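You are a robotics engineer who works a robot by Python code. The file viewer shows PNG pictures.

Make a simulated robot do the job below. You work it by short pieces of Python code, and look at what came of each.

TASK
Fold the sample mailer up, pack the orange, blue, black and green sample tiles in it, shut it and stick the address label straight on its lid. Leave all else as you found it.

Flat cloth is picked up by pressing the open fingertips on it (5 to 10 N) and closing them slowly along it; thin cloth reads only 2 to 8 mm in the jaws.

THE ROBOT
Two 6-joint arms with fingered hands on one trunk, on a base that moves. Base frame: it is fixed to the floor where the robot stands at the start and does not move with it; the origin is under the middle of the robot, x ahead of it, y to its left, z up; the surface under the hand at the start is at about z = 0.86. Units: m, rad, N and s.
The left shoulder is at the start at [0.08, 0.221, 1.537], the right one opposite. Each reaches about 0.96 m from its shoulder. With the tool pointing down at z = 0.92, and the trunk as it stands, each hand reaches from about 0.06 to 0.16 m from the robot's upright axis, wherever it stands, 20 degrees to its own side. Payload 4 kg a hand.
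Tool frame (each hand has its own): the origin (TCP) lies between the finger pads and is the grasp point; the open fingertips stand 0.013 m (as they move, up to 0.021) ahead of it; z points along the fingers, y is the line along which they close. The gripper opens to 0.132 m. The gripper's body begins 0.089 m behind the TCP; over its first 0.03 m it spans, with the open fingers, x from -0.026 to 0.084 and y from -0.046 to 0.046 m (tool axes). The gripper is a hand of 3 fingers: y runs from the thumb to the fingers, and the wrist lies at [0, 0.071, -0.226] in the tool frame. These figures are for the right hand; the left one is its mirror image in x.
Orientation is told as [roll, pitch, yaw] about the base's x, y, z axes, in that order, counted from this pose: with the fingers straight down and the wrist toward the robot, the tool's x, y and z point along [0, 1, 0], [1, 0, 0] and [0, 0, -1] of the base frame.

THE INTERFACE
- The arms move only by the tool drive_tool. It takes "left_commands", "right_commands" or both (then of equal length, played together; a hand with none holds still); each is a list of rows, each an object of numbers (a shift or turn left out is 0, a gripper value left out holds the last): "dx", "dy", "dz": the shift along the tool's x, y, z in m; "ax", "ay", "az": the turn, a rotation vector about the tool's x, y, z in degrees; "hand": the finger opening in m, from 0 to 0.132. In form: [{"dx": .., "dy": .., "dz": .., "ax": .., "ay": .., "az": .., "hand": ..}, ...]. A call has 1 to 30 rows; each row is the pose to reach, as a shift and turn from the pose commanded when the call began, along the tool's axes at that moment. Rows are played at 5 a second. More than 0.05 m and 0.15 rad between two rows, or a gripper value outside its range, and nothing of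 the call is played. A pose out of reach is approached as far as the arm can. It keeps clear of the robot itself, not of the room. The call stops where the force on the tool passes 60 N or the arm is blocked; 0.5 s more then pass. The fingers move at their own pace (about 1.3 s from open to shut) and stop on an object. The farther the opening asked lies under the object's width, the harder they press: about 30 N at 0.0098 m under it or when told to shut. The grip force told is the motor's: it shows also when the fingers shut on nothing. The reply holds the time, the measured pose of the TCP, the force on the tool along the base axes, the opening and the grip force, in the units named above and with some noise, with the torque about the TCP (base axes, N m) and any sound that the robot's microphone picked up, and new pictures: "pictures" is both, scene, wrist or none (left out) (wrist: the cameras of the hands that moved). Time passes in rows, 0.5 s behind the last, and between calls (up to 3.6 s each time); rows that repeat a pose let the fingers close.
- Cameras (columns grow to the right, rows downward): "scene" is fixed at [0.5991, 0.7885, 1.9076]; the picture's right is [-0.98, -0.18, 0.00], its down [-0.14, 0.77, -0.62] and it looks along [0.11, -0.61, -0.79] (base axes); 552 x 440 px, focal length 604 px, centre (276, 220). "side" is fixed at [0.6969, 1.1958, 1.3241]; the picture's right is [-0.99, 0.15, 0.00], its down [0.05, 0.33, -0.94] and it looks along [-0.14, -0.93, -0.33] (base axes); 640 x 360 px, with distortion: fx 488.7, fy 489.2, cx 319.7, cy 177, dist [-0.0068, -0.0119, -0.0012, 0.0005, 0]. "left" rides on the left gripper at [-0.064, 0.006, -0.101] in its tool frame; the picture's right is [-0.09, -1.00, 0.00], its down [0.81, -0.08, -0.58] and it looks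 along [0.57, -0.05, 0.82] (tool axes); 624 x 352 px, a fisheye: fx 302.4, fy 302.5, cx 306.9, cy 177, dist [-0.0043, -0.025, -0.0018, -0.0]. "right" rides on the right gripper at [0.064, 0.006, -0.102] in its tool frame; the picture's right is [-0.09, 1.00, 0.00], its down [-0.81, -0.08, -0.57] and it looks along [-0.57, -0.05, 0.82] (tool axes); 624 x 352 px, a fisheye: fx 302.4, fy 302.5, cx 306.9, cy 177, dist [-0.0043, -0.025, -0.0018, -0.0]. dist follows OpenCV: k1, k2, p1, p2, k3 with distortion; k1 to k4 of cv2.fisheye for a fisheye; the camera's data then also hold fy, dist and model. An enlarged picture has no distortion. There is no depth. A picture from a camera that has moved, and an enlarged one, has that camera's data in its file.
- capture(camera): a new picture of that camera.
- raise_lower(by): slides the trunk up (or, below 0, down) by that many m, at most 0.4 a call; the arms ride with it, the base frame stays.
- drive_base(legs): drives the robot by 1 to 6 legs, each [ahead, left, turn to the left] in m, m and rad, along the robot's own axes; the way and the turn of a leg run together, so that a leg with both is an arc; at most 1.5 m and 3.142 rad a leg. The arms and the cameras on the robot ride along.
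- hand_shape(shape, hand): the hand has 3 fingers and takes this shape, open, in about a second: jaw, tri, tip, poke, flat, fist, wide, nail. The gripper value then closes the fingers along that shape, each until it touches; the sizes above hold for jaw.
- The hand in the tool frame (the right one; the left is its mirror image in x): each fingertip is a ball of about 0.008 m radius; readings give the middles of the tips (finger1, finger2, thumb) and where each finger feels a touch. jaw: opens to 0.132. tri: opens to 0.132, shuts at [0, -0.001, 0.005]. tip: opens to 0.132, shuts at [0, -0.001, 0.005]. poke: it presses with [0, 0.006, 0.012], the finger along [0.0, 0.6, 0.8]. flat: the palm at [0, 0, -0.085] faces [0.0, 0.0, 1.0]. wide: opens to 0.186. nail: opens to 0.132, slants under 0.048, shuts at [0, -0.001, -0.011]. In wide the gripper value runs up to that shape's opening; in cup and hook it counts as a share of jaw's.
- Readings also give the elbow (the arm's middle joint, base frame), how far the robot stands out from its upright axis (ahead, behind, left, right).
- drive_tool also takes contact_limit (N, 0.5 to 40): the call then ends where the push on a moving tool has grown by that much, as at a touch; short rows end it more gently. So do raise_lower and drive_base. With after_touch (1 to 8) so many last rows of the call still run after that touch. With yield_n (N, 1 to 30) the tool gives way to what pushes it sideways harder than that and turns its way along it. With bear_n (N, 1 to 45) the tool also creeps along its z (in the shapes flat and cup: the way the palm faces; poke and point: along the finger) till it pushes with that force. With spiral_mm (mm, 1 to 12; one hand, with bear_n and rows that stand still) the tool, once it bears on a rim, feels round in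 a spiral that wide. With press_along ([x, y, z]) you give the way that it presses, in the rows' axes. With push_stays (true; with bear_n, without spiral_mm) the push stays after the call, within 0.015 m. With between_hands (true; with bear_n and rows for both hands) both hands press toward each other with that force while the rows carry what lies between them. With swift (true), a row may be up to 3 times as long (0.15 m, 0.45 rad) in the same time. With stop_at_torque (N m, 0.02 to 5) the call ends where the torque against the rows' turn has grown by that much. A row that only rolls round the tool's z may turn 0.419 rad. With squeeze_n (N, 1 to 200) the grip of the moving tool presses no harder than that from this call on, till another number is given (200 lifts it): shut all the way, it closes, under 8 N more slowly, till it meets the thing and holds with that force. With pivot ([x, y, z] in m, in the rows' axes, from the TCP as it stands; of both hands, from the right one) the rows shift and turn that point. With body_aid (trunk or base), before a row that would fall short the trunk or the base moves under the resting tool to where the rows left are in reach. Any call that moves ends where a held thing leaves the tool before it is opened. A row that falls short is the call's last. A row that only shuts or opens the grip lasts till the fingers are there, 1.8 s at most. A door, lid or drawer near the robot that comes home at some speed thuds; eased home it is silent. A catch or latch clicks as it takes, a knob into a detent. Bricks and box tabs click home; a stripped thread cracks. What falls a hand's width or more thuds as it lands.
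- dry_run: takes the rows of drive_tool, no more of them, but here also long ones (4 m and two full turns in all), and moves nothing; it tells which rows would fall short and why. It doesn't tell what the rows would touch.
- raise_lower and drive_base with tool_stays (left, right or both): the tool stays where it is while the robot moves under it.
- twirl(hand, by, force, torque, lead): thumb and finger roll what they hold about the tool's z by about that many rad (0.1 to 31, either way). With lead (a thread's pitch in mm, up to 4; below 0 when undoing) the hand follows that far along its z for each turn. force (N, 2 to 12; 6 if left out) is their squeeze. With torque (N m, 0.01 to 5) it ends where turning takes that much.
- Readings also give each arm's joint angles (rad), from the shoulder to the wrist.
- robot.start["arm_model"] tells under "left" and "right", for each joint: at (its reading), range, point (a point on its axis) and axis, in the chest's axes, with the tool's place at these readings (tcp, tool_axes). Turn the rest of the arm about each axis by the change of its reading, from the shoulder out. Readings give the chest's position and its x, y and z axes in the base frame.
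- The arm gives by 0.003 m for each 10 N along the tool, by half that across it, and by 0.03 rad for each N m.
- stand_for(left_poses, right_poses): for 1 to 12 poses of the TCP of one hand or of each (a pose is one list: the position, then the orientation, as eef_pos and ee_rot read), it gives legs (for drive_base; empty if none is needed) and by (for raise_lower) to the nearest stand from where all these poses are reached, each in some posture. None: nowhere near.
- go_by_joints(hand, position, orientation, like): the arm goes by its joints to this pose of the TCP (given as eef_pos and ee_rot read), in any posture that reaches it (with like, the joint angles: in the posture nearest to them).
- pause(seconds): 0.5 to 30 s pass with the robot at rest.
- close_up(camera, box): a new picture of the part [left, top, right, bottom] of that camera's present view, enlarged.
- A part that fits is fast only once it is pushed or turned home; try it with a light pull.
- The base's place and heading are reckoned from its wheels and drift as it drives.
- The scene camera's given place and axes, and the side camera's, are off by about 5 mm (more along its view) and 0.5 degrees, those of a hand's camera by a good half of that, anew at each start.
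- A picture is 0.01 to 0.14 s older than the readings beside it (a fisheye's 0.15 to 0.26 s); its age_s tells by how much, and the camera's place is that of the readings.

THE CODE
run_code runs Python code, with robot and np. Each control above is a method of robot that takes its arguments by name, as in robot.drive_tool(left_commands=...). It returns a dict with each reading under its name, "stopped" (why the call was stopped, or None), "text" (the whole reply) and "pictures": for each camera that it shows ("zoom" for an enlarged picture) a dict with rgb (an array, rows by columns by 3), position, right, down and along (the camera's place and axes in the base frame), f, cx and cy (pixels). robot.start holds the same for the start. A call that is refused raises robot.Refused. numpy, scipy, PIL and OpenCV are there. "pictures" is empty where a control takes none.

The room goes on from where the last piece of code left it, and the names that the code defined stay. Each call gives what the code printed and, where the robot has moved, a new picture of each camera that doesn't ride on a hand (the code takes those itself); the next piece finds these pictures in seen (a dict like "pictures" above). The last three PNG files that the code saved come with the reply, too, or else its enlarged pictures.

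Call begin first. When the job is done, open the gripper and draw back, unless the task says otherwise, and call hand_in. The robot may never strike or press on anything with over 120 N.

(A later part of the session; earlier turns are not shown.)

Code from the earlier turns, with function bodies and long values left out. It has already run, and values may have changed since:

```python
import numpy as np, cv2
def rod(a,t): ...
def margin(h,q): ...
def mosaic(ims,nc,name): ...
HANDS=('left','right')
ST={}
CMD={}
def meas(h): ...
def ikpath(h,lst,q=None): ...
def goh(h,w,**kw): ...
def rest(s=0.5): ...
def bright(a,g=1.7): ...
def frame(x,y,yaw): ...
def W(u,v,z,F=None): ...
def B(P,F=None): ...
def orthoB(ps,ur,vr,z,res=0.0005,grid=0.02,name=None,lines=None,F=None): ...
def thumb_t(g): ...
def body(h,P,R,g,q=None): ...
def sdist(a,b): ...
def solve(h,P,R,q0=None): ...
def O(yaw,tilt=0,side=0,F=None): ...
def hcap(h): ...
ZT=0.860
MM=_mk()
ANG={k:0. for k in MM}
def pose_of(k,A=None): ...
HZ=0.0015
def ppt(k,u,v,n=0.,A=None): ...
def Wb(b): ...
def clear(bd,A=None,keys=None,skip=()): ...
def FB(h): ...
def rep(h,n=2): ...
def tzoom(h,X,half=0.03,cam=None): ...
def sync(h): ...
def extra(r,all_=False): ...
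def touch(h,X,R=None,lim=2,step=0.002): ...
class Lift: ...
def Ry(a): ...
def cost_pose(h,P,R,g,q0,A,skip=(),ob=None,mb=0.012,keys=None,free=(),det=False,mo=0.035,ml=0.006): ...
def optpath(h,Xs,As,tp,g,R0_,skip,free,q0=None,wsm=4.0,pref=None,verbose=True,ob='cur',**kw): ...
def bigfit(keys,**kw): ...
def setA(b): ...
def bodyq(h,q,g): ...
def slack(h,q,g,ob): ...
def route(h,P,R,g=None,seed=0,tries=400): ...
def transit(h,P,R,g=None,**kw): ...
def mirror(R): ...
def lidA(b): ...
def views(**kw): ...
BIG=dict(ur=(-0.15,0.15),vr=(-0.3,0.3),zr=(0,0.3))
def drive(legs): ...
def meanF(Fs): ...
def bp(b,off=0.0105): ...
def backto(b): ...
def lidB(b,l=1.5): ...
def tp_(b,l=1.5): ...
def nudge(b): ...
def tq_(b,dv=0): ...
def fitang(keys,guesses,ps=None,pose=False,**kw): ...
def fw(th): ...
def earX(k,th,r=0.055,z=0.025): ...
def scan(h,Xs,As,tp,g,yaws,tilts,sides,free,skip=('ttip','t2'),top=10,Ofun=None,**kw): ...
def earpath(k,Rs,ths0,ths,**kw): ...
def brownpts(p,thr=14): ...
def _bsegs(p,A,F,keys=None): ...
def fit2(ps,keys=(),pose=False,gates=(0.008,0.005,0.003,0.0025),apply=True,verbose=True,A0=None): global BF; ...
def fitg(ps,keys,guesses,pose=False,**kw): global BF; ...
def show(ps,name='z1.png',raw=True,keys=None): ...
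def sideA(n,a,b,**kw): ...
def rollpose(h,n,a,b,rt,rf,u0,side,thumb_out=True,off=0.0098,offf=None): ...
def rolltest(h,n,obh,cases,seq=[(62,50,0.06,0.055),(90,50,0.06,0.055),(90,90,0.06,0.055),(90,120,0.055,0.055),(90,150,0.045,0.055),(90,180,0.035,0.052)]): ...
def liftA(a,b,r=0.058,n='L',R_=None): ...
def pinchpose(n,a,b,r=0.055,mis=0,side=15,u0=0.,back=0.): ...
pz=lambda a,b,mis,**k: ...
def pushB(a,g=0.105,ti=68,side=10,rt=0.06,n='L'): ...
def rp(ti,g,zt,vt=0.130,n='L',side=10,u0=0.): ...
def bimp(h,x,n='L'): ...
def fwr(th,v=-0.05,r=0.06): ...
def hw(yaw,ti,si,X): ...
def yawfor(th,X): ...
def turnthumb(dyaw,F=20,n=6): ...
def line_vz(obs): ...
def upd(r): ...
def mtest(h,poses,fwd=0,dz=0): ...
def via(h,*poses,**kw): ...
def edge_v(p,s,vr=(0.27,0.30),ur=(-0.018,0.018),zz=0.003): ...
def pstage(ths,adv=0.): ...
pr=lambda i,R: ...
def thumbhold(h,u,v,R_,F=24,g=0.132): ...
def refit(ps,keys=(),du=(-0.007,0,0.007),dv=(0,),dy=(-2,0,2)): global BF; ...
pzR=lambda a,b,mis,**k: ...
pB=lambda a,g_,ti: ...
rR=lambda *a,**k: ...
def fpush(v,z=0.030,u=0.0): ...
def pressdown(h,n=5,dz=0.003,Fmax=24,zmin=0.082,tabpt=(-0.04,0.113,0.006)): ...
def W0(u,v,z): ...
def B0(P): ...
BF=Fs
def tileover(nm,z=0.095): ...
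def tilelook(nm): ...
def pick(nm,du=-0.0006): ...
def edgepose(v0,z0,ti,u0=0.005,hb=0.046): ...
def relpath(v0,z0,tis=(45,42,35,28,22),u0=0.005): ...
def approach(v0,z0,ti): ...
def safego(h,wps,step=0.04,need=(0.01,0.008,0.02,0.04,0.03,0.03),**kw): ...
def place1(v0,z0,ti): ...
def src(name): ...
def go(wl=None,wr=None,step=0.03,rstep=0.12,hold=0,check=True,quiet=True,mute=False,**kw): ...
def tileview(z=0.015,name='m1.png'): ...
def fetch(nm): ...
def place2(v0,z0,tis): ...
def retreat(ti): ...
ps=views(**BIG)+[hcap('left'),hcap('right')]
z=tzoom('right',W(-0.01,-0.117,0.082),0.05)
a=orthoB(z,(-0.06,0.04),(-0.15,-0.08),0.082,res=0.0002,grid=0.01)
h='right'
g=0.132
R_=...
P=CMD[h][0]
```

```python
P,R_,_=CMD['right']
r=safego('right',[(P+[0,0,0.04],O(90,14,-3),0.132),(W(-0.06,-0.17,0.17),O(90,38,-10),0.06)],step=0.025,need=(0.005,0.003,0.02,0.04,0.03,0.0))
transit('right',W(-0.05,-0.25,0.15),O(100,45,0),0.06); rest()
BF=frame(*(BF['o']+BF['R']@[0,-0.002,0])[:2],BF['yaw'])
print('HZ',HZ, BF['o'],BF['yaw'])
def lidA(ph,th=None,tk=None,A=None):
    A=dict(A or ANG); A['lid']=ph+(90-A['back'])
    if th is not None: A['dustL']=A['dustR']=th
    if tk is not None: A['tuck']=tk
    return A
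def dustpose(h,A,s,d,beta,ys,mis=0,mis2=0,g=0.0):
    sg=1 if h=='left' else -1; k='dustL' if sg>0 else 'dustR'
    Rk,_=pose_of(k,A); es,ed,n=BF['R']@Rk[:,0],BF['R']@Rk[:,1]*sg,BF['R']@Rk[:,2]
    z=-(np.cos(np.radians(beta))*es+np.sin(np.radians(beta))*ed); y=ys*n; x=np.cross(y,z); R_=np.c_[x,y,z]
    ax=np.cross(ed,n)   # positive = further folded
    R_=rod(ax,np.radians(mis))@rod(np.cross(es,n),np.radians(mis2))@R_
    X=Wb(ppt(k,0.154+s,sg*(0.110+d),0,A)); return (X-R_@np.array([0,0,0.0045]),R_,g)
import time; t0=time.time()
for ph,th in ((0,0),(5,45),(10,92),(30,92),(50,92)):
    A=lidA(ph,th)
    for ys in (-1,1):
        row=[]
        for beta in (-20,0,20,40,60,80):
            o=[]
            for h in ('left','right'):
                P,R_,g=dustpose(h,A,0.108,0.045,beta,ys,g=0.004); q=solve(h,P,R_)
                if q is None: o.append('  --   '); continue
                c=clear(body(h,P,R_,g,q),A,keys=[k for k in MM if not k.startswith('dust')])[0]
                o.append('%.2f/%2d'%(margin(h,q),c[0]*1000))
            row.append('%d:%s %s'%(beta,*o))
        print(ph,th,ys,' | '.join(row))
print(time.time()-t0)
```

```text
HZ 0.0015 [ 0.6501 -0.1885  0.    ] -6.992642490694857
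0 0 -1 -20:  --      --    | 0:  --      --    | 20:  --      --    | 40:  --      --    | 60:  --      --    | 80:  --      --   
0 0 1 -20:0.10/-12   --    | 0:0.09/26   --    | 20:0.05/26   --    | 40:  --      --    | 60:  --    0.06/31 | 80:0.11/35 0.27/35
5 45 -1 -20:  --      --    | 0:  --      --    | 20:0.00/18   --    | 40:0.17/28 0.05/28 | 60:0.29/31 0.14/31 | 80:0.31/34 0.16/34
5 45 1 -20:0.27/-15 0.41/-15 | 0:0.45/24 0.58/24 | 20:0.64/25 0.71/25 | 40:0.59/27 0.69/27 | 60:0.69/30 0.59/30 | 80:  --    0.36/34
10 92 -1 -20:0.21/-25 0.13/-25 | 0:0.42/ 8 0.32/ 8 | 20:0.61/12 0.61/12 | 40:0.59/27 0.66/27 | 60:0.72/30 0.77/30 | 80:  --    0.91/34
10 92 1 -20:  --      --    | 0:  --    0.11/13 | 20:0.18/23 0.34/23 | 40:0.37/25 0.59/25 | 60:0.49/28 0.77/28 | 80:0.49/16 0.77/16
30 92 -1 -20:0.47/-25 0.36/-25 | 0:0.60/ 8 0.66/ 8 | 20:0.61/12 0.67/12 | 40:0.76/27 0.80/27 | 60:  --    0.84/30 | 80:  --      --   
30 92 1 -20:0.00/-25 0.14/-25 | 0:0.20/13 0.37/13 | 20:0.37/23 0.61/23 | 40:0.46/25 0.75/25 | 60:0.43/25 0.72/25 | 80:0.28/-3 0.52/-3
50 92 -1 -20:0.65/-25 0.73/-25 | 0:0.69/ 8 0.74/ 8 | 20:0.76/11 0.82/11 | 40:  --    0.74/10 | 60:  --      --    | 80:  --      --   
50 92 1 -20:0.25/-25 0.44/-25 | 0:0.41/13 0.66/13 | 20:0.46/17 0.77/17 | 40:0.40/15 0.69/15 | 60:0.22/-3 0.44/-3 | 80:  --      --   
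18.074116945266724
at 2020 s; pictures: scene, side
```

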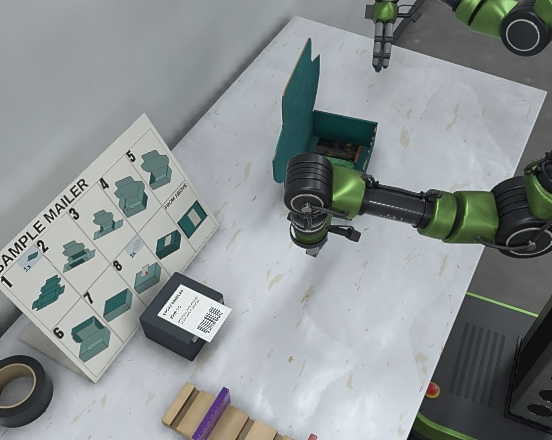

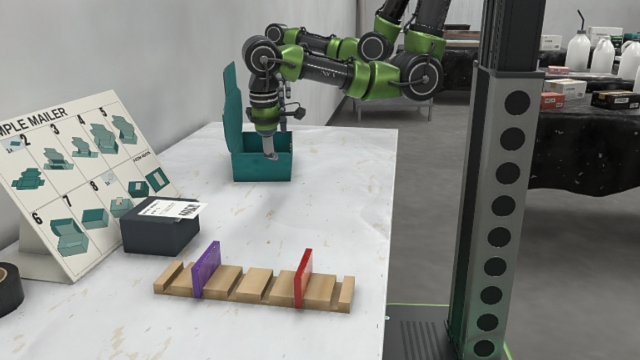

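```python
def dustpose(h,A,s,d,beta,ys,mis=0,lean=0,g=0.0):
    """mis>0: hand turned ahead of the flap about its crease; lean>0: wrist leans to the flap's outer side"""
    sg=1 if h=='left' else -1; k='dustL' if sg>0 else 'dustR'
    Rk,_=pose_of(k,A); es,ed,n=BF['R']@Rk[:,0],BF['R']@Rk[:,1]*sg,BF['R']@Rk[:,2]
    z=-(np.cos(np.radians(beta))*es+np.sin(np.radians(beta))*ed); y=ys*n; x=np.cross(y,z); R_=np.c_[x,y,z]
    R_=rod(np.cross(ed,n),np.radians(mis))@rod(np.cross(z,n),np.radians(lean))@R_
    X=Wb(ppt(k,0.154+s,sg*(0.110+d),0,A)); return (X-R_@np.array([0,0,0.0045]),R_,g)
def evalpath(seq,ys=1,s=0.108,d=0.045,g=0.004,verbose=True):
    q={h:None for h in HANDS}; out=[]
    for ph,th,beta,mis,lean in seq:
        A=lidA(ph,th); bd={}; o=[]
        for h in HANDS:
            x=dustpose(h,A,s,d,beta,ys,mis,lean,g)
            if q[h] is None:
                q[h]=solve(h,x[0],x[1]); e=0
                if q[h] is None: print('no start',h); return
            else:
                qs,e,m=ikpath(h,[x,x],q=q[h]); q[h]=qs[-1]
            bd[h]=body(h,*x,q[h]); c=clear(bd[h],A,keys=[k for k in MM if not k.startswith('dust')])[0]
            o.append('%s e%.3f m%.2f %s %s'%(h[0],e,margin(h,q[h]),c,np.round(q[h][4:],1)))
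        print((ph,th,beta,mis,lean),*o,'arms %.3f'%sdist(bd['left'],bd['right'])[0])
evalpath([(0,0,15,22,0),(0,15,15,15,0),(2,30,15,10,0),(4,45,15,5,5),(6,60,18,0,10),(8,75,20,-5,15),(10,93,20,-8,18),(30,93,15,-8,18),(50,93,8,-8,18),(58,93,5,-8,18)])
```

```text
(0, 0, 15, 22, 0) l e0.000 m0.51 (0.0226, 'lid', 'f2') [-0.2 -1.2 -2.5] r e0.000 m0.33 (0.0226, 'lid', 'f2') [-0.1 -1.2 -2.7] arms 0.232
(0, 15, 15, 15, 0) l e0.000 m0.68 (0.0232, 'lid', 'ftip') [-0.3 -1.3 -2.3] r e0.000 m0.49 (0.0232, 'lid', 'ftip') [-0.2 -1.2 -2.5] arms 0.206
(2, 30, 15, 10, 0) l e0.000 m0.67 (0.0236, 'lid', 'ftip') [-0.5 -1.3 -2.1] r e0.000 m0.72 (0.0236, 'lid', 'ftip') [-0.3 -1.2 -2.3] arms 0.168
(4, 45, 15, 5, 5) l e0.000 m0.58 (0.0245, 'lid', 'ftip') [-0.5 -1.4 -1.9] r e0.000 m0.68 (0.0245, 'lid', 'ftip') [-0.4 -1.3 -2.1] arms 0.160
(6, 60, 18, 0, 10) l e0.000 m0.56 (0.0258, 'lid', 'ftip') [-0.5 -1.5 -1.8] r e0.000 m0.65 (0.0258, 'lid', 'ftip') [-0.4 -1.4 -1.9] arms 0.168
(8, 75, 20, -5, 15) l e0.000 m0.55 (0.0272, 'lid', 'ftip') [-0.5 -1.5 -1.6] r e0.000 m0.64 (0.0272, 'lid', 'ftip') [-0.4 -1.4 -1.8] arms 0.170
(10, 93, 20, -8, 18) l e0.000 m0.46 (0.0259, 'lid', 'ftip') [-0.5 -1.5 -1.3] r e0.000 m0.57 (0.0259, 'lid', 'ftip') [-0.4 -1.4 -1.5] arms 0.134
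(30, 93, 15, -8, 18) l e0.000 m0.61 (0.0253, 'lid', 'ftip') [-0.7 -1.2 -0.9] r e0.000 m0.63 (0.0253, 'lid', 'ftip') [-0.6 -1.1 -1.2] arms 0.130
(50, 93, 8, -8, 18) l e0.000 m0.76 (0.0179, 'spL', 'ftip') [-1.1 -1.1 -0.5] r e0.000 m0.76 (0.0184, 'spR', 'ftip') [-0.9 -0.8 -0.7] arms 0.125
(58, 93, 5, -8, 18) l e0.000 m0.83 (0.0064, 'inL', 'ftip') [-1.2 -1.  -0.3] r e0.000 m0.82 (0.0065, 'spR', 'ttip') [-1.2 -0.7 -0.5] arms 0.123
at 2020 s; pictures: none, as the robot has not moved
```

```python
ps=views(**BIG)+[hcap('left'),hcap('right')]
fitg(ps,['back','lid','tuck','dustL','dustR'],[(88,0,0,0,0)]); 
SD_,DD_=0.104,0.046
def dp(h,ph,th,beta,mis,lean,g=0.0,back=0.0):
    P,R_,g=dustpose(h,lidA(ph,th),SD_,DD_,beta,1,mis,lean,g); return (P-R_[:,2]*back,R_,g)
ph0=ANG['lid']-(90-ANG['back']); print(ph0)
for h in HANDS: transit(h,*dp(h,ph0,0,15,20,0,0.036,0.065))
go([dp('left',ph0,0,15,20,0,0.036,0.035)],[dp('right',ph0,0,15,20,0,0.036,0.035)],step=0.01,hold=1); rest()
ps=views(**BIG)+[hcap('left'),hcap('right')]
show(ps[2:],'z1.png'); show(ps[:2],'z2.png',raw=False)
```

```text
fit: shift [0. 0.] dyaw 0.00 {'back': 86.7, 'lid': 1.1, 'tuck': 0.9, 'dustL': 0.6, 'dustR': 1.2} scores [1038]
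-2.168406761202397
at 2031 s; pictures: scene, side, z1.png, z2.png
```

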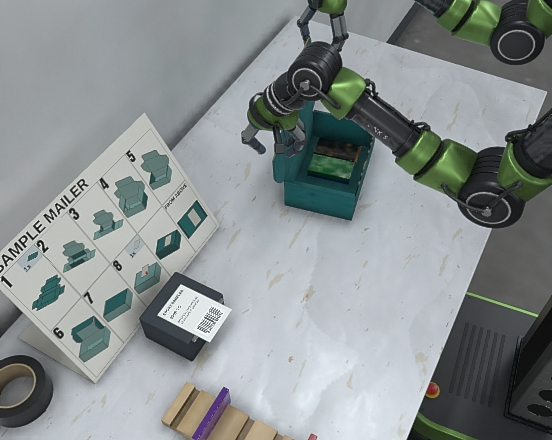

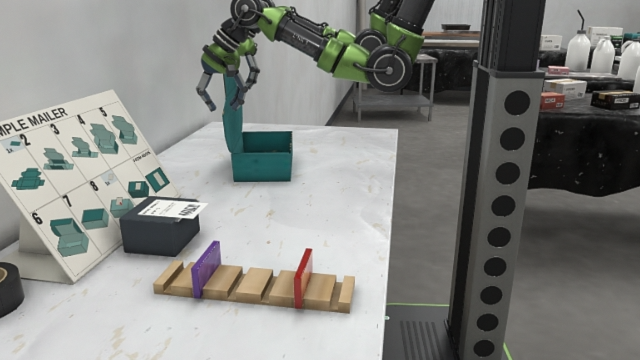

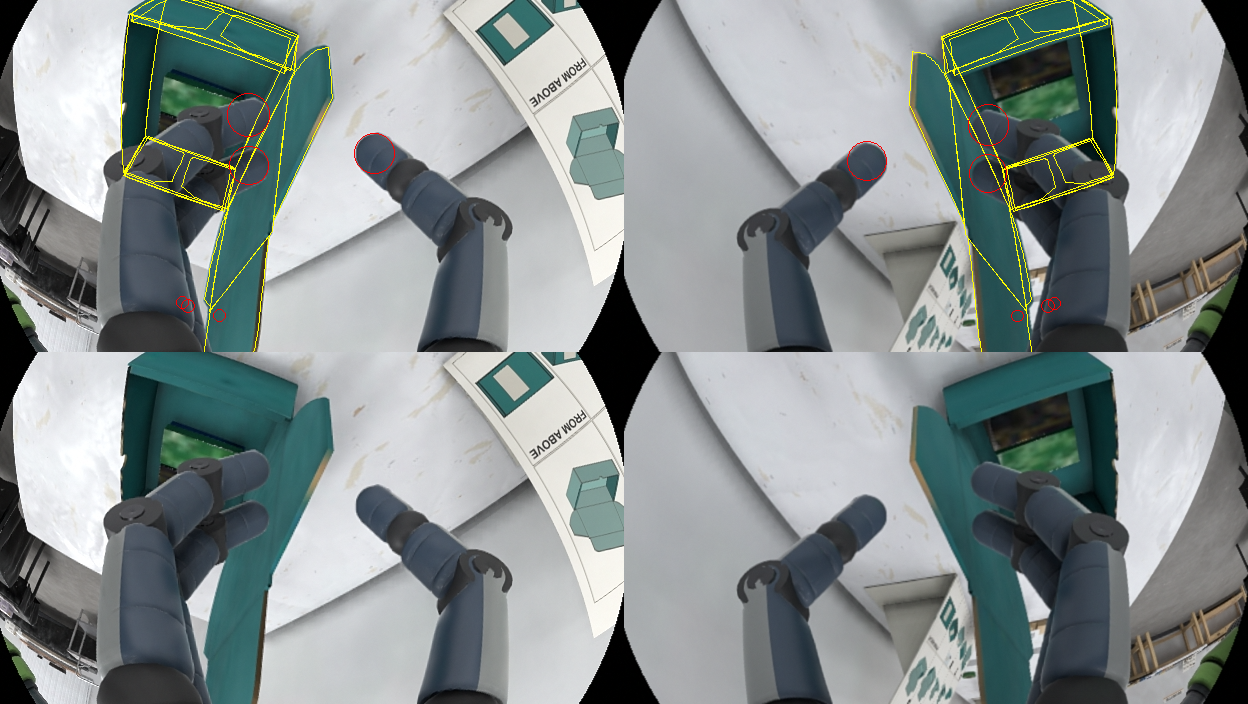

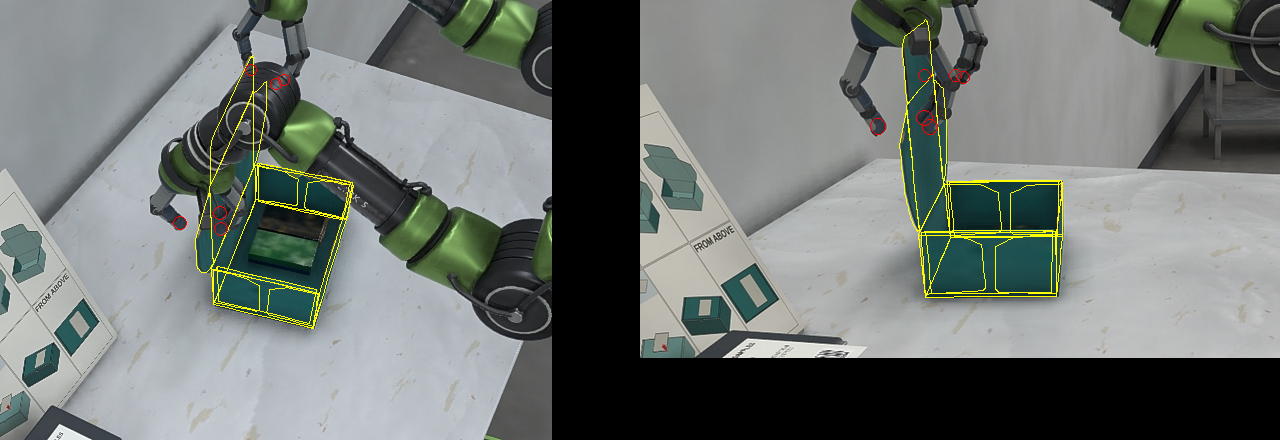

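```python
def both(seq,g=0.0,step=0.005,**kw):
    return go([dp('left',*x,g) for x in seq],[dp('right',*x,g) for x in seq],step=step,rstep=0.06,**kw)
def st2():
    rest()
    for h in HANDS:
        print('  ',h,'gap %.4f'%ST[h+'_finger_gap'],'tcp',np.round(B(meas(h)[0])*1000,1),'F',np.round(FB(h),1),[None if t is None else 1 for t in (ST.get(h+'_touch') or [])])
r=both([(ph0,0,15,20,0)],0.034,contact_limit=3,hold=1); assert not r['stopped']
r=both([(ph0,0,15,20,0)],0.0,hold=6,squeeze_n=10); st2()
i0=[hcap(h)['rgb'] for h in HANDS]
r=both([(0,15,15,15,0)],hold=1); st2()
r=both([(2,30,15,10,0),(4,45,15,5,5)],hold=1); st2()
ps=views(**BIG)+[hcap('left'),hcap('right')]; ANG.update(lidA(4,45))
show(ps[2:],'z1.png'); show(ps[:2],'z2.png',raw=False); mosaic(i0,2,'m1.png')
```

```text
left gap 0.0005 tcp [ 86.1 157.9 186.2] F [-0.4 -0.7  0.2] [1, 1, 1]
   right gap 0.0027 tcp [  86.4 -157.3  185.6] F [-0.5 -0.3  0.2] [1, 1, 1]
   left gap 0.0005 tcp [ 69.4 155.8 187.4] F [ 0.1  1.7 -0.1] [1, 1, 1]
   right gap 0.0028 tcp [  68.3 -156.6  186.2] F [ 0.5 -2.2 -0.1] [1, 1, 1]
   left gap 0.0012 tcp [ 40.2 145.  184.7] F [-0.3  3.5 -0. ] [1, 1, 1]
   right gap 0.0018 tcp [  40.6 -145.3  185.9] F [-0.2 -4.5  1.6] [1, 1, 1]
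at 2043 s; pictures: scene, side, z1.png, z2.png, m1.png
```

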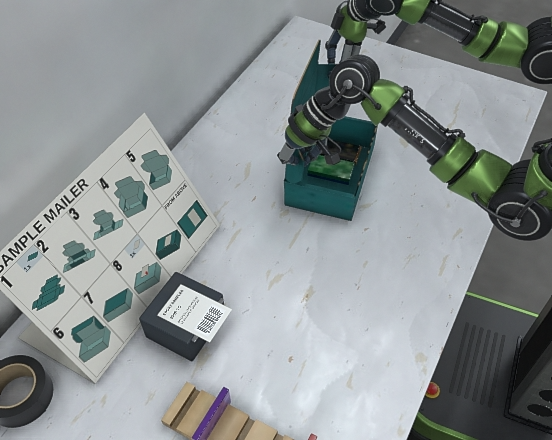

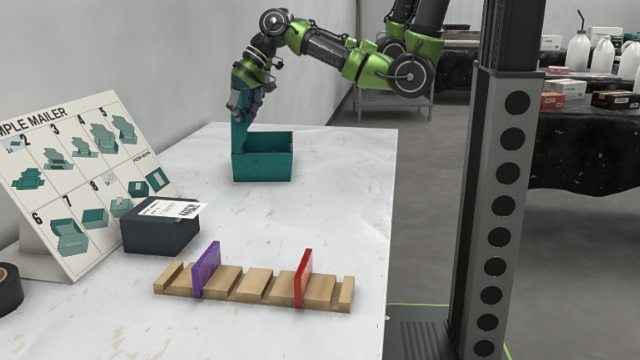

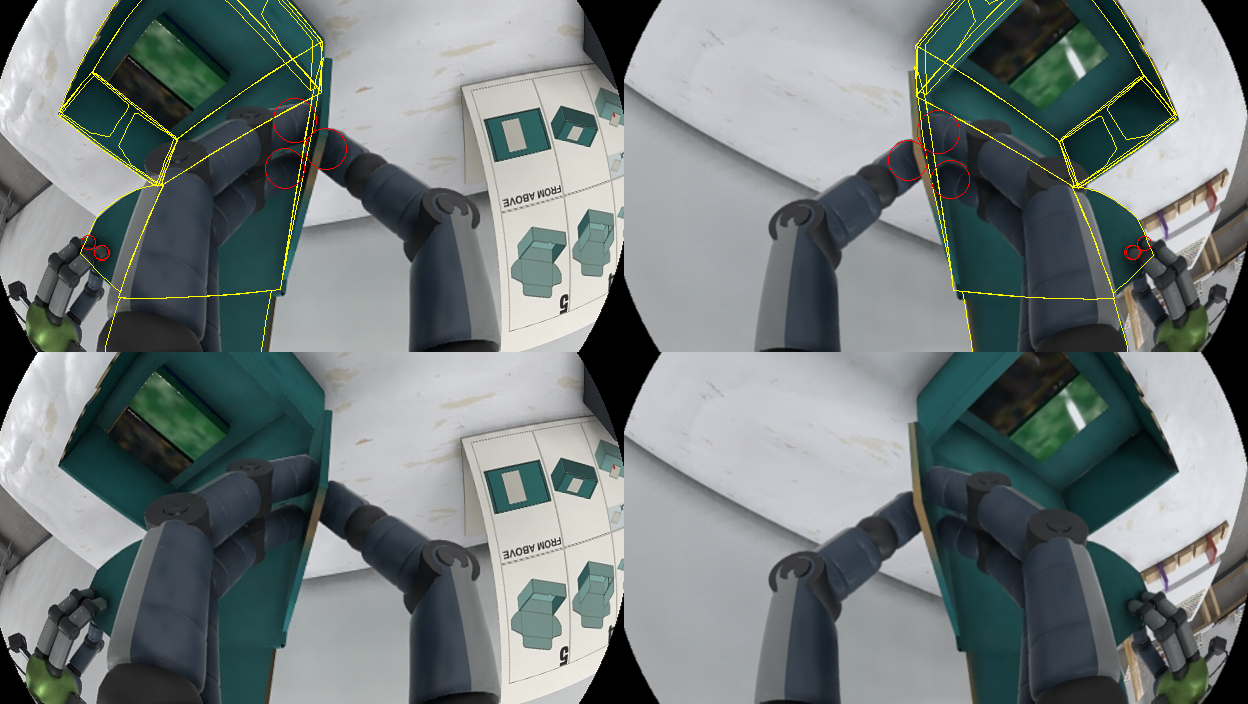

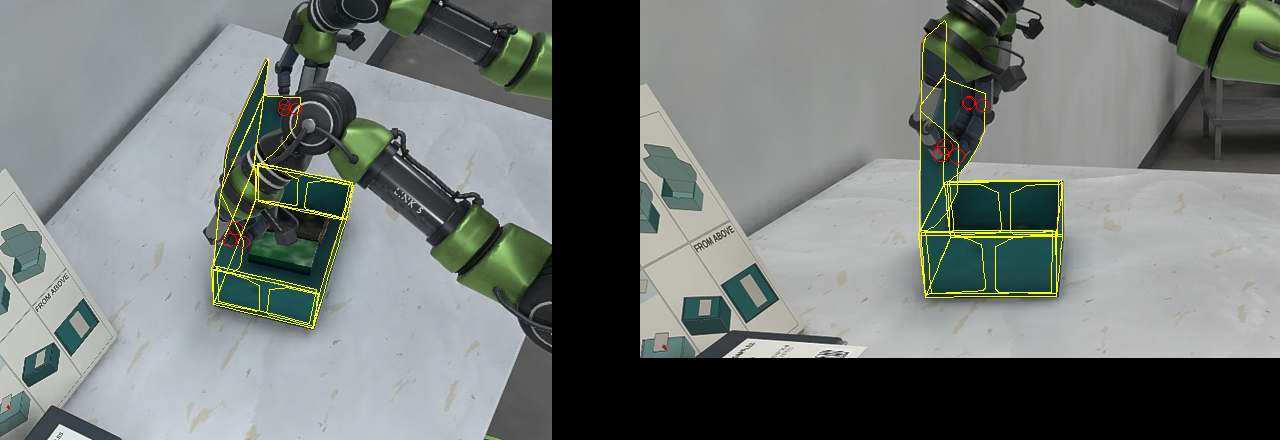

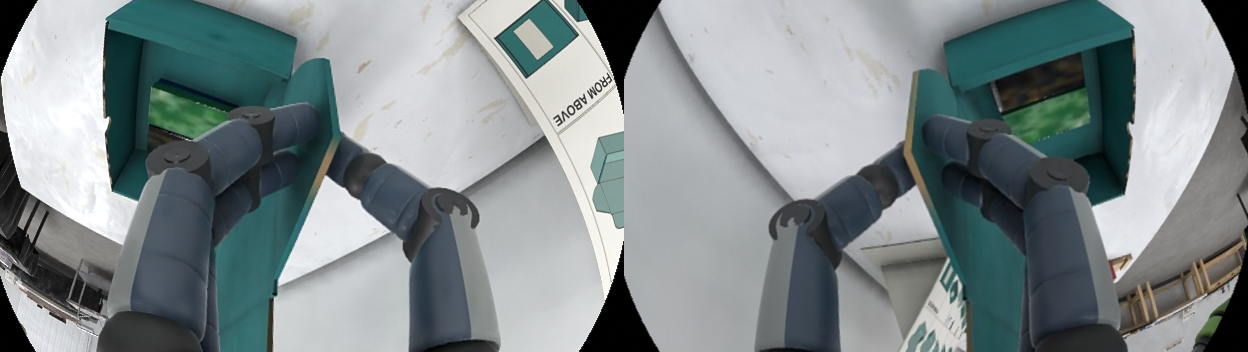

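```python
r=both([(6,60,18,0,10),(8,75,20,-3,15)],hold=1); st2()
r=both([(10,94,20,-5,16)],hold=1); st2()
ps=views(**BIG)+[hcap('left'),hcap('right')]; ANG.update(lidA(10,90))
fitg(ps,['lid','dustL','dustR'],[(ANG['lid'],88,88),(ANG['lid'],92,92),(ANG['lid'],84,84)])
show(ps[2:],'z1.png'); show(ps[:2],'z2.png',raw=False)
```

```text
left gap 0.0003 tcp [ 21.1 125.5 181.5] F [-1.1  4.5  2.9] [1, 1, 1]
   right gap 0.0023 tcp [  21.2 -126.8  180. ] F [-1.6 -4.3  2.1] [1, 1, 1]
   left gap 0.0006 tcp [ 15.3 110.4 178.6] F [-0.6  4.4  2.2] [1, 1, 1]
   right gap 0.0026 tcp [  14.5 -110.3  178.4] F [-1.7 -4.2  1.8] [1, 1, 1]
fit: shift [0. 0.] dyaw 0.00 {'lid': 12.0, 'dustL': 91.4, 'dustR': 92.3} scores [1396, 1396, 1154]
at 2049 s; pictures: scene, side, z1.png, z2.png
```

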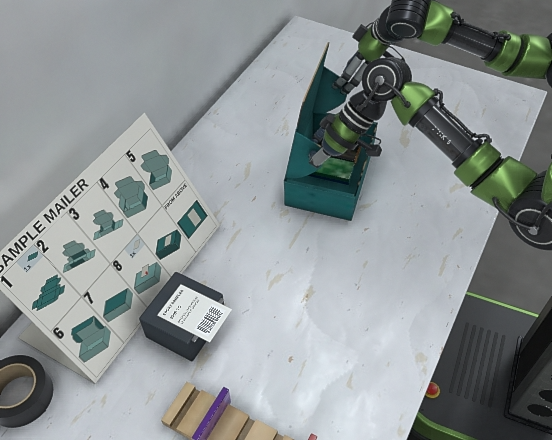

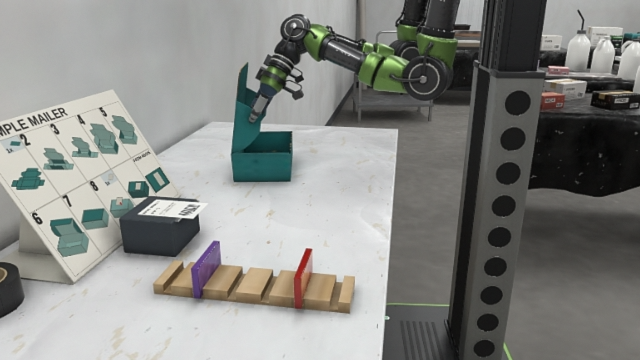

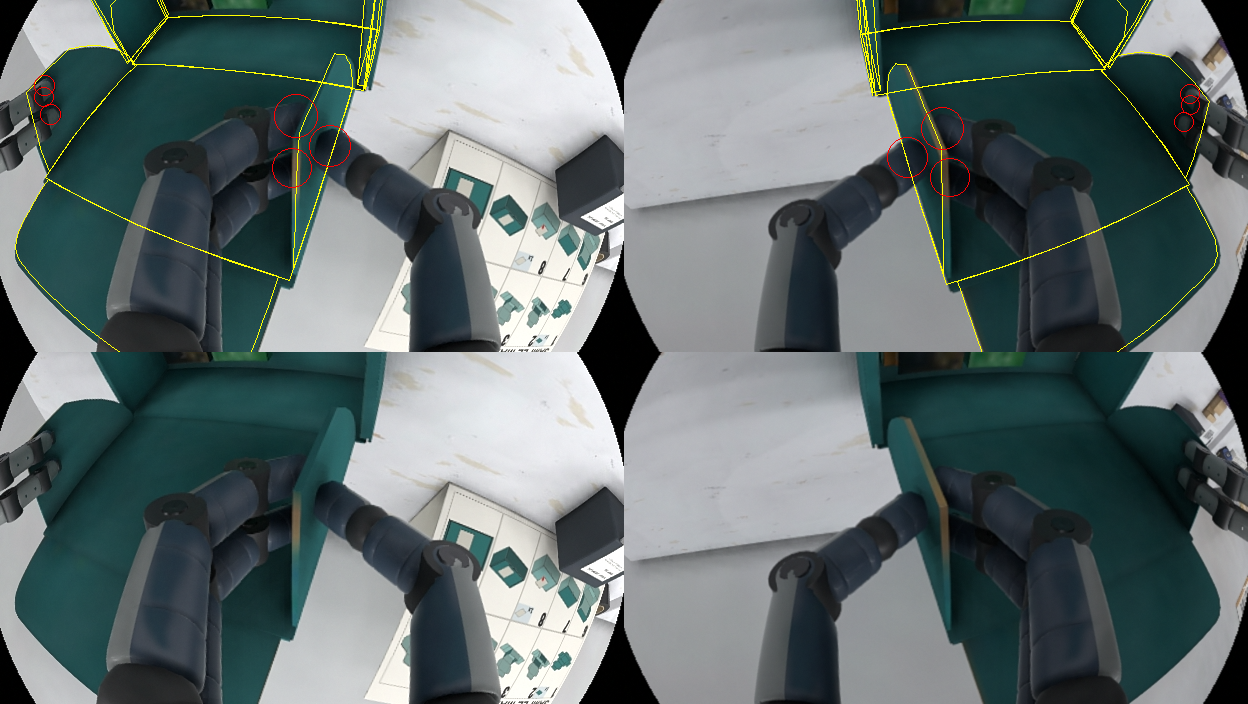

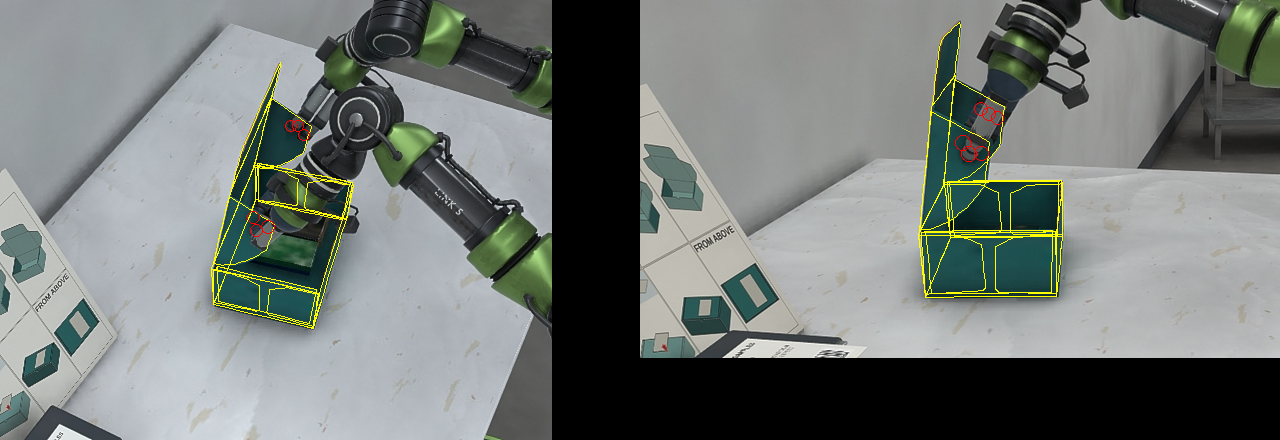

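```python
r=both([(20,94,19,-5,16),(30,94,18,-5,16)],hold=1); st2(); i0=[hcap(h)['rgb'] for h in HANDS]
r=both([(40,94,15,-5,16),(48,94,12,-5,16)],hold=1); st2()
ps=views(**BIG)+[hcap('left'),hcap('right')]; ANG.update(lidA(48,91))
fitg(ps,['back','lid','dustL','dustR'],[(88,48,90,90),(88,52,90,90),(90,46,90,90)],pose=True)
show(ps[2:],'z1.png'); show(ps[:2],'z2.png',raw=False); mosaic(i0,2,'m1.png')
```

```text
left gap 0.0000 tcp [-14.3 108.5 149.7] F [0.9 2.9 1.3] [1, 1, 1]
   right gap 0.0020 tcp [ -12.5 -110.   149. ] F [-0.4 -3.5  2.1] [1, 1, 1]
   left gap 0.0000 tcp [-30.3 107.6 117.9] F [0.5 3.  1.2] [1, 1, 1]
   right gap 0.0021 tcp [ -29.7 -108.8  118.1] F [ 0.6 -2.7  1.5] [1, 1, 1]
fit: shift [5.1 0.2] dyaw 0.52 {'back': 93.5, 'lid': 42.3, 'dustL': 91.5, 'dustR': 93.2} scores [1795, 1797, 1801]
at 2057 s; pictures: scene, side, z1.png, z2.png, m1.png
```

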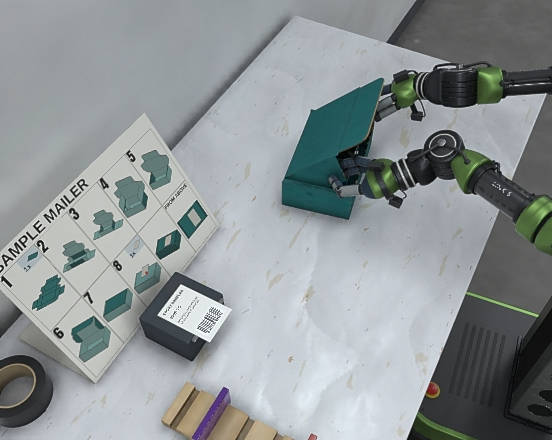

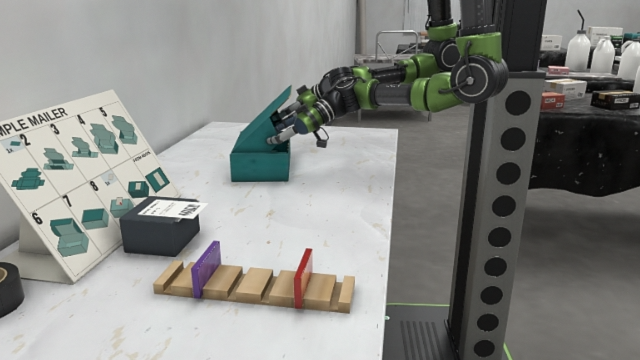

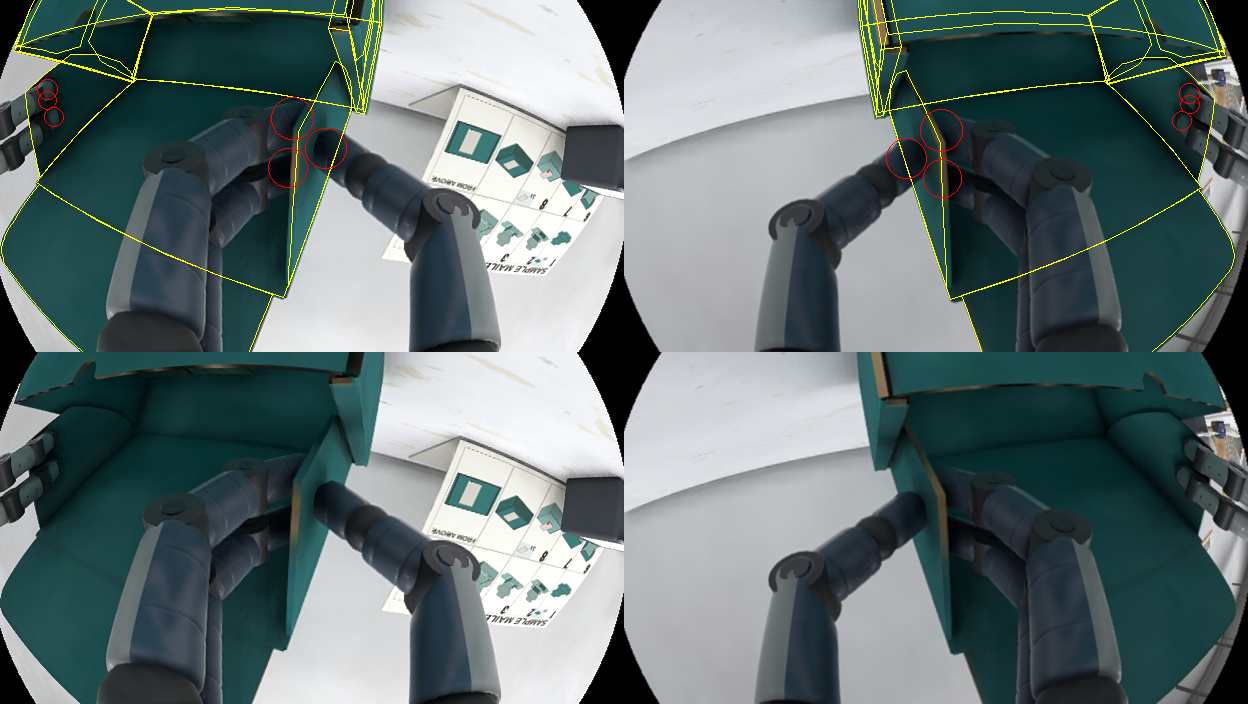

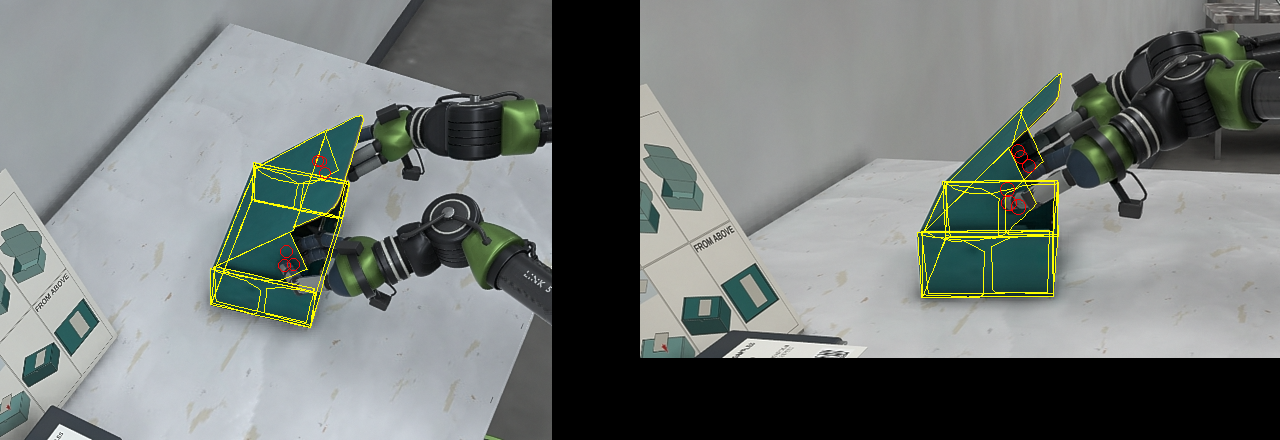

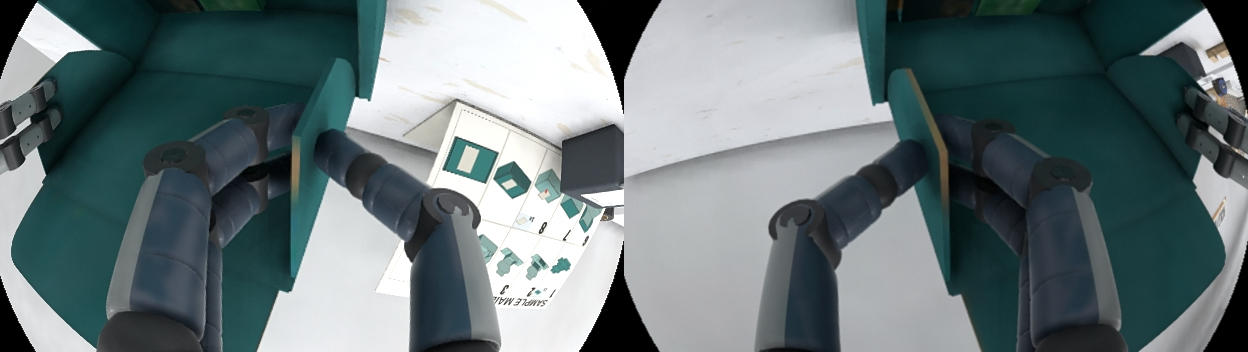

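```python
def hinge(): return Wb(ppt('back',0.154,0,0)),BF['R']@np.array([0,-1.,0])
def rotpose(x,deg):
    c,a=hinge(); Q=rod(a,np.radians(deg)); return (c+Q@(x[0]-c),Q@x[1],x[2])
print(np.round(B(rotpose(CMD['left'],8)[0])*1000,1),np.round(B(CMD['left'][0])*1000,1))
A=dict(ANG,lid=ANG['lid']+8)
for h in HANDS:
    x=rotpose(CMD[h],8)
    for g in (0.004,0.022):
        qs,e,m=ikpath(h,[x]); print(h,g,e,m,clear(body(h,x[0],x[1],g,qs[-1]),A,keys=[k for k in MM if not k.startswith('dust')])[:3])
```

```text
[-38.7 108.2 100.8] [-34.5 108.2 116. ]
left 0.004 3.413661093666204e-07 0.8539127881312077 [(0.0079, 'spL', 'ttip'), (0.0085, 'inL', 'ftip'), (0.0094, 'sideL', 'ttip')]
left 0.022 3.413661093666204e-07 0.8539127881312077 [(0.0083, 'spL', 'ttip'), (0.0092, 'sideL', 'ttip'), (0.0118, 'inL', 'ttip')]
right 0.004 1.9562802637588885e-06 0.8377399370672519 [(0.0076, 'spR', 'ttip'), (0.0091, 'inR', 'ttip'), (0.0092, 'sideR', 'ttip')]
right 0.022 1.9562802637588885e-06 0.8377399370672519 [(0.0077, 'spR', 'ttip'), (0.0087, 'sideR', 'ttip'), (0.0109, 'inR', 'ttip')]
at 2057 s; pictures: none, as the robot has not moved
```

```python
wl=[rotpose(CMD['left'],a) for a in (3.5,7)]; wr=[rotpose(CMD['right'],a) for a in (3.5,7)]
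r=go(wl,wr,step=0.004,hold=1); st2()
for g in (0.008,0.014,0.024):
    r=go([(None,None,g)],[(None,None,g)],hold=2)
st2()
bk=lambda h,d:(CMD[h][0]-CMD[h][1][:,2]*d,)
r=go([bk('left',0.045)],[bk('right',0.045)],step=0.006,hold=1,contact_limit=4); st2()
ps=views(**BIG)+[hcap('left'),hcap('right')]
fitg(ps,['back','lid','tuck','dustL','dustR'],[(92,50,0,88,88),(92,44,0,88,88),(90,38,0,88,88),(90,30,0,88,88)],pose=False)
show(ps[2:],'z1.png'); show(ps[:2],'z2.png',raw=False)
```

```text
left gap 0.0000 tcp [-38.9 108.  104. ] F [-0.3  3.3  0.2] [1, 1, 1]
   right gap 0.0021 tcp [ -39.9 -108.9  103.2] F [ 1.3 -2.9  3.3] [1, 1, 1]
   left gap 0.0236 tcp [-40.1 107.3 103.5] F [-0.2 -0.2 -0.1] []
   right gap 0.0252 tcp [ -40.1 -109.3  103.6] F [0.4 0.4 0.4] []
   left gap 0.0236 tcp [-78.1 120.6 121. ] F [-0.  -0.2  0. ] []
   right gap 0.0252 tcp [ -79.3 -120.6  119.5] F [ 0.  -0.   0.4] []
fit: shift [0. 0.] dyaw 0.00 {'back': 93.3, 'lid': 37.6, 'tuck': 1.9, 'dustL': 88.5, 'dustR': 88.5} scores [1212, 1658, 1629, 1214]
at 2069 s; pictures: scene, side, z1.png, z2.png
```

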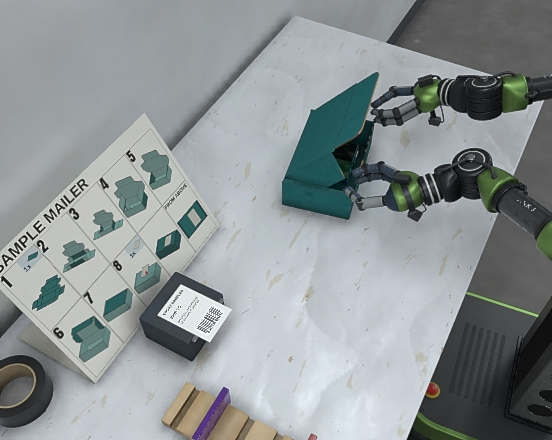

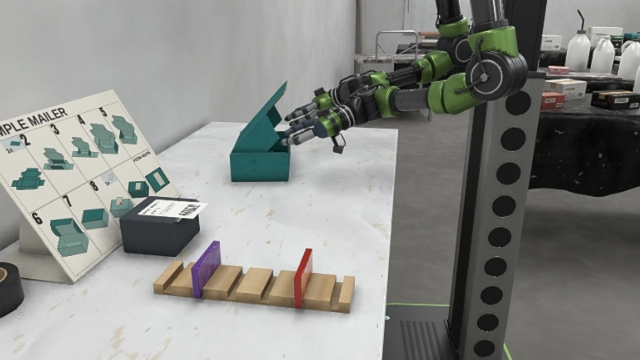

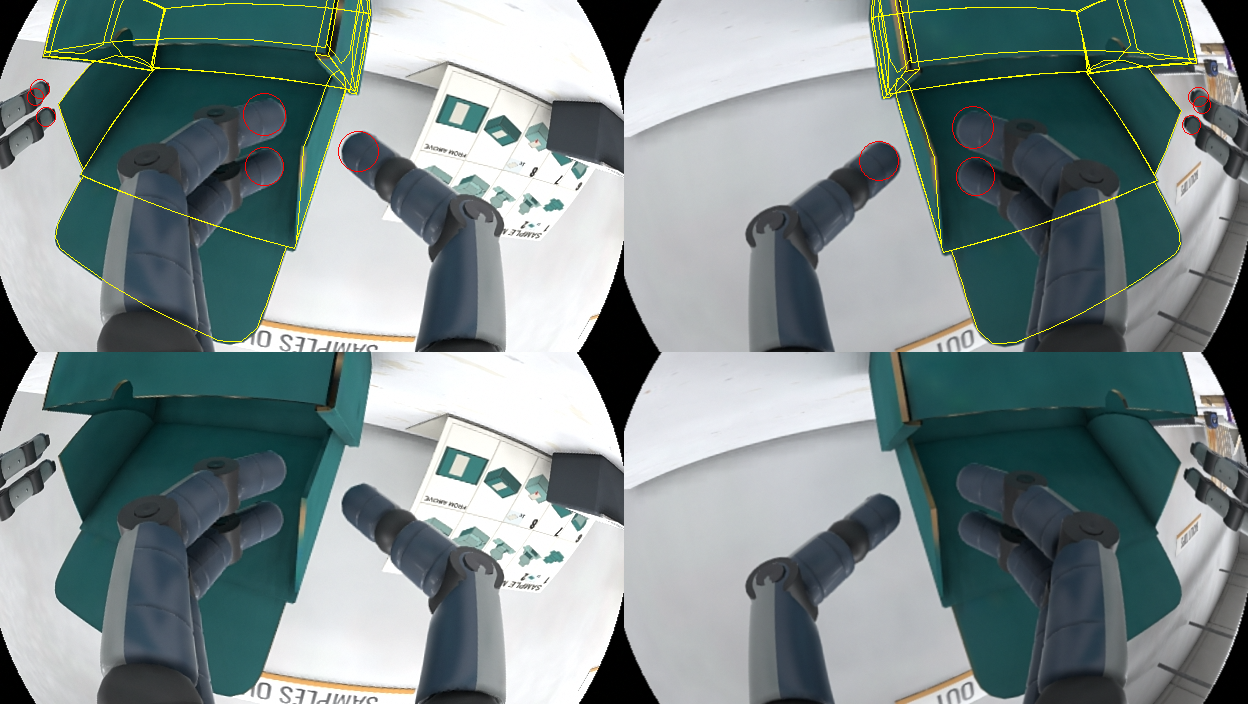

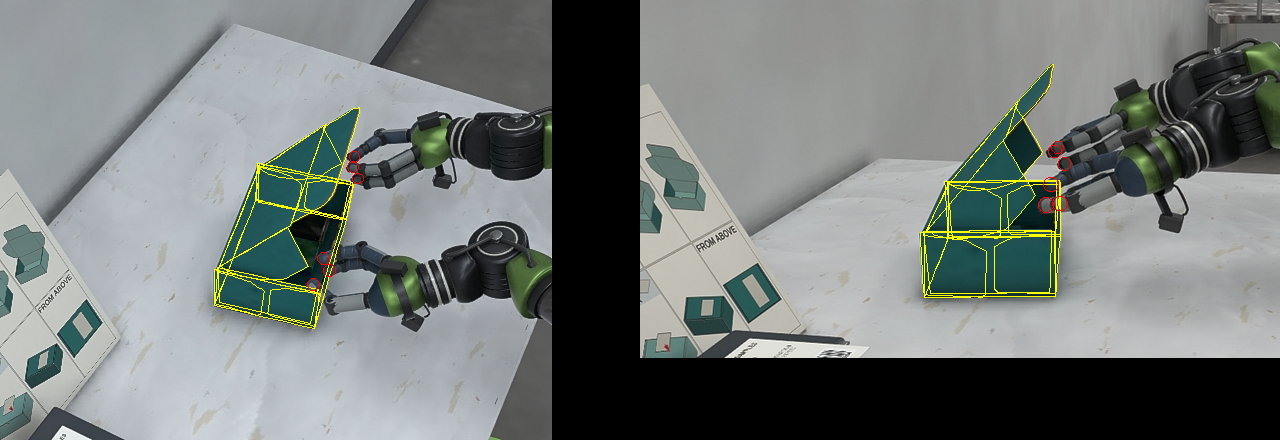

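```python
r=go([bk('left',0.05)],[bk('right',0.05)],step=0.015,hold=1); rest(3)
ps=views(**BIG)+[hcap('left'),hcap('right')]
fitg(ps,['front','back','lid','tuck','dustL','dustR'],[(89,93,37.6,2,88,88),(86,91,39,2,88,88)],pose=True)
def tA(ph,tk): return lidA(ph,None,tk)
def tuckpose(h,A,r,v,beta,ys=-1,mis=0,lean=0,g=0.0):
    """beta 0: from the side, 90: from the free edge; ys=-1 fingers on the outer face"""
    sg=1 if h=='left' else -1
    Rk,_=pose_of('tuck',A); er,ev,n=BF['R']@Rk[:,0],BF['R']@Rk[:,1]*sg,BF['R']@Rk[:,2]
    z=-(np.cos(np.radians(beta))*ev+np.sin(np.radians(beta))*er); y=ys*n; x=np.cross(y,z); R_=np.c_[x,y,z]
    R_=rod(np.cross(er,n),np.radians(mis))@rod(np.cross(z,n),np.radians(lean))@R_
    X=Wb(ppt('tuck',0.303+r,sg*v,0,A)); return (X-R_@np.array([0,0,0.0045]),R_,g)
def evalt(seq,ys=-1,r=0.048,v=0.088,g=0.004):
    q={h:None for h in HANDS}
    for ph,tk,beta,mis,lean in seq:
        A=tA(ph,tk); bd={}; o=[]
        for h in HANDS:
            x=tuckpose(h,A,r,v,beta,ys,mis,lean,g)
            if q[h] is None:
                q[h]=solve(h,x[0],x[1]); e=0
                if q[h] is None: o.append(h+' none'); continue
            else:
                qs,e,m=ikpath(h,[x,x],q=q[h]); q[h]=qs[-1]
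            bd[h]=body(h,*x,q[h]); c=clear(bd[h],A,keys=[k for k in MM if k!='tuck'])[0]
            o.append('%s e%.3f m%.2f %s low%.3f %s'%(h[0],e,margin(h,q[h]),c,(bd[h][0][:,2]-bd[h][1]).min()-ZT,np.round(q[h][4:],1)))
        print((ph,tk,beta,mis,lean),*o,'arms %.3f'%sdist(bd['left'],bd['right'])[0] if len(bd)==2 else '')
for ys in (-1,1):
    print('ys',ys); evalt([(41,0,30,15,0),(42,20,30,12,0),(42,40,30,10,5),(42,60,30,5,12),(42,78,30,5,18)],ys)
```

```text
fit: shift [0. 0.] dyaw -0.13 {'front': 93.2, 'back': 93.3, 'lid': 37.7, 'tuck': 1.8, 'dustL': 88.1, 'dustR': 88.6} scores [1897, 1867]
ys -1
(41, 0, 30, 15, 0) l e0.000 m0.17 (0.0335, 'lid', 'ftip') low0.195 [ 0.8 -1.8 -0.7] r e0.000 m0.02 (0.0335, 'lid', 'ftip') low0.195 [ 0.7 -2.  -0.9] arms 0.147
(42, 20, 30, 12, 0) l e0.000 m0.48 (0.0332, 'lid', 'ftip') low0.167 [ 0.7 -1.5 -1. ] r e0.000 m0.30 (0.0332, 'lid', 'ftip') low0.167 [ 0.8 -1.7 -1.2] arms 0.147
(42, 40, 30, 10, 5) l e0.000 m0.64 (0.0318, 'lid', 'ftip') low0.147 [ 0.7 -1.2 -1.2] r e0.000 m0.55 (0.0318, 'lid', 'ftip') low0.147 [ 0.8 -1.5 -1.4] arms 0.146
(42, 60, 30, 5, 12) l e0.000 m0.67 (0.0289, 'dustL', 't1') low0.131 [ 0.7 -1.  -1.4] r e0.000 m0.77 (0.0289, 'dustR', 't1') low0.131 [ 0.8 -1.2 -1.6] arms 0.144
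(42, 78, 30, 5, 18) l e0.000 m0.75 (0.0133, 'dustL', 't1') low0.115 [ 0.8 -0.6 -1.6] r e0.000 m0.88 (0.0134, 'dustR', 't1') low0.115 [ 0.9 -0.9 -1.9] arms 0.142
ys 1
(41, 0, 30, 15, 0) l e0.000 m0.80 (0.0276, 'lid', 'ftip') low0.173 [ 2.1 -0.9  1.7] r e0.000 m0.81 (0.0276, 'lid', 'ftip') low0.173 [ 2.  -1.2  1.9] arms 0.147
(42, 20, 30, 12, 0) l e0.000 m0.56 (0.0276, 'lid', 'ftip') low0.120 [ 2.3 -1.2  1.3] r e0.000 m0.56 (0.0276, 'lid', 'ftip') low0.120 [ 2.2 -1.4  1.5] arms 0.147
(42, 40, 30, 10, 5) l e0.000 m0.52 (0.0279, 'lid', 'ftip') low0.090 [ 2.3 -1.5  1. ] r e0.000 m0.32 (0.0279, 'lid', 'ftip') low0.090 [ 2.2 -1.7  1.2] arms 0.149
(42, 60, 30, 5, 12) l e0.000 m0.38 (0.0177, 'dustL', 'f2') low0.068 [ 2.2 -1.6  0.8] r e0.000 m0.17 (0.0177, 'dustR', 'f2') low0.068 [ 2.1 -1.8  0.9] arms 0.151
(42, 78, 30, 5, 18) l e0.000 m0.22 (0.0047, 'dustL', 'f2') low0.039 [ 2.2 -1.8  0.4] r e0.000 m0.02 (0.0047, 'dustR', 'f2') low0.039 [ 2.1 -2.   0.5] arms 0.152
at 2075 s; pictures: scene, side, 4451_zoom.png, 4452_zoom.png
```

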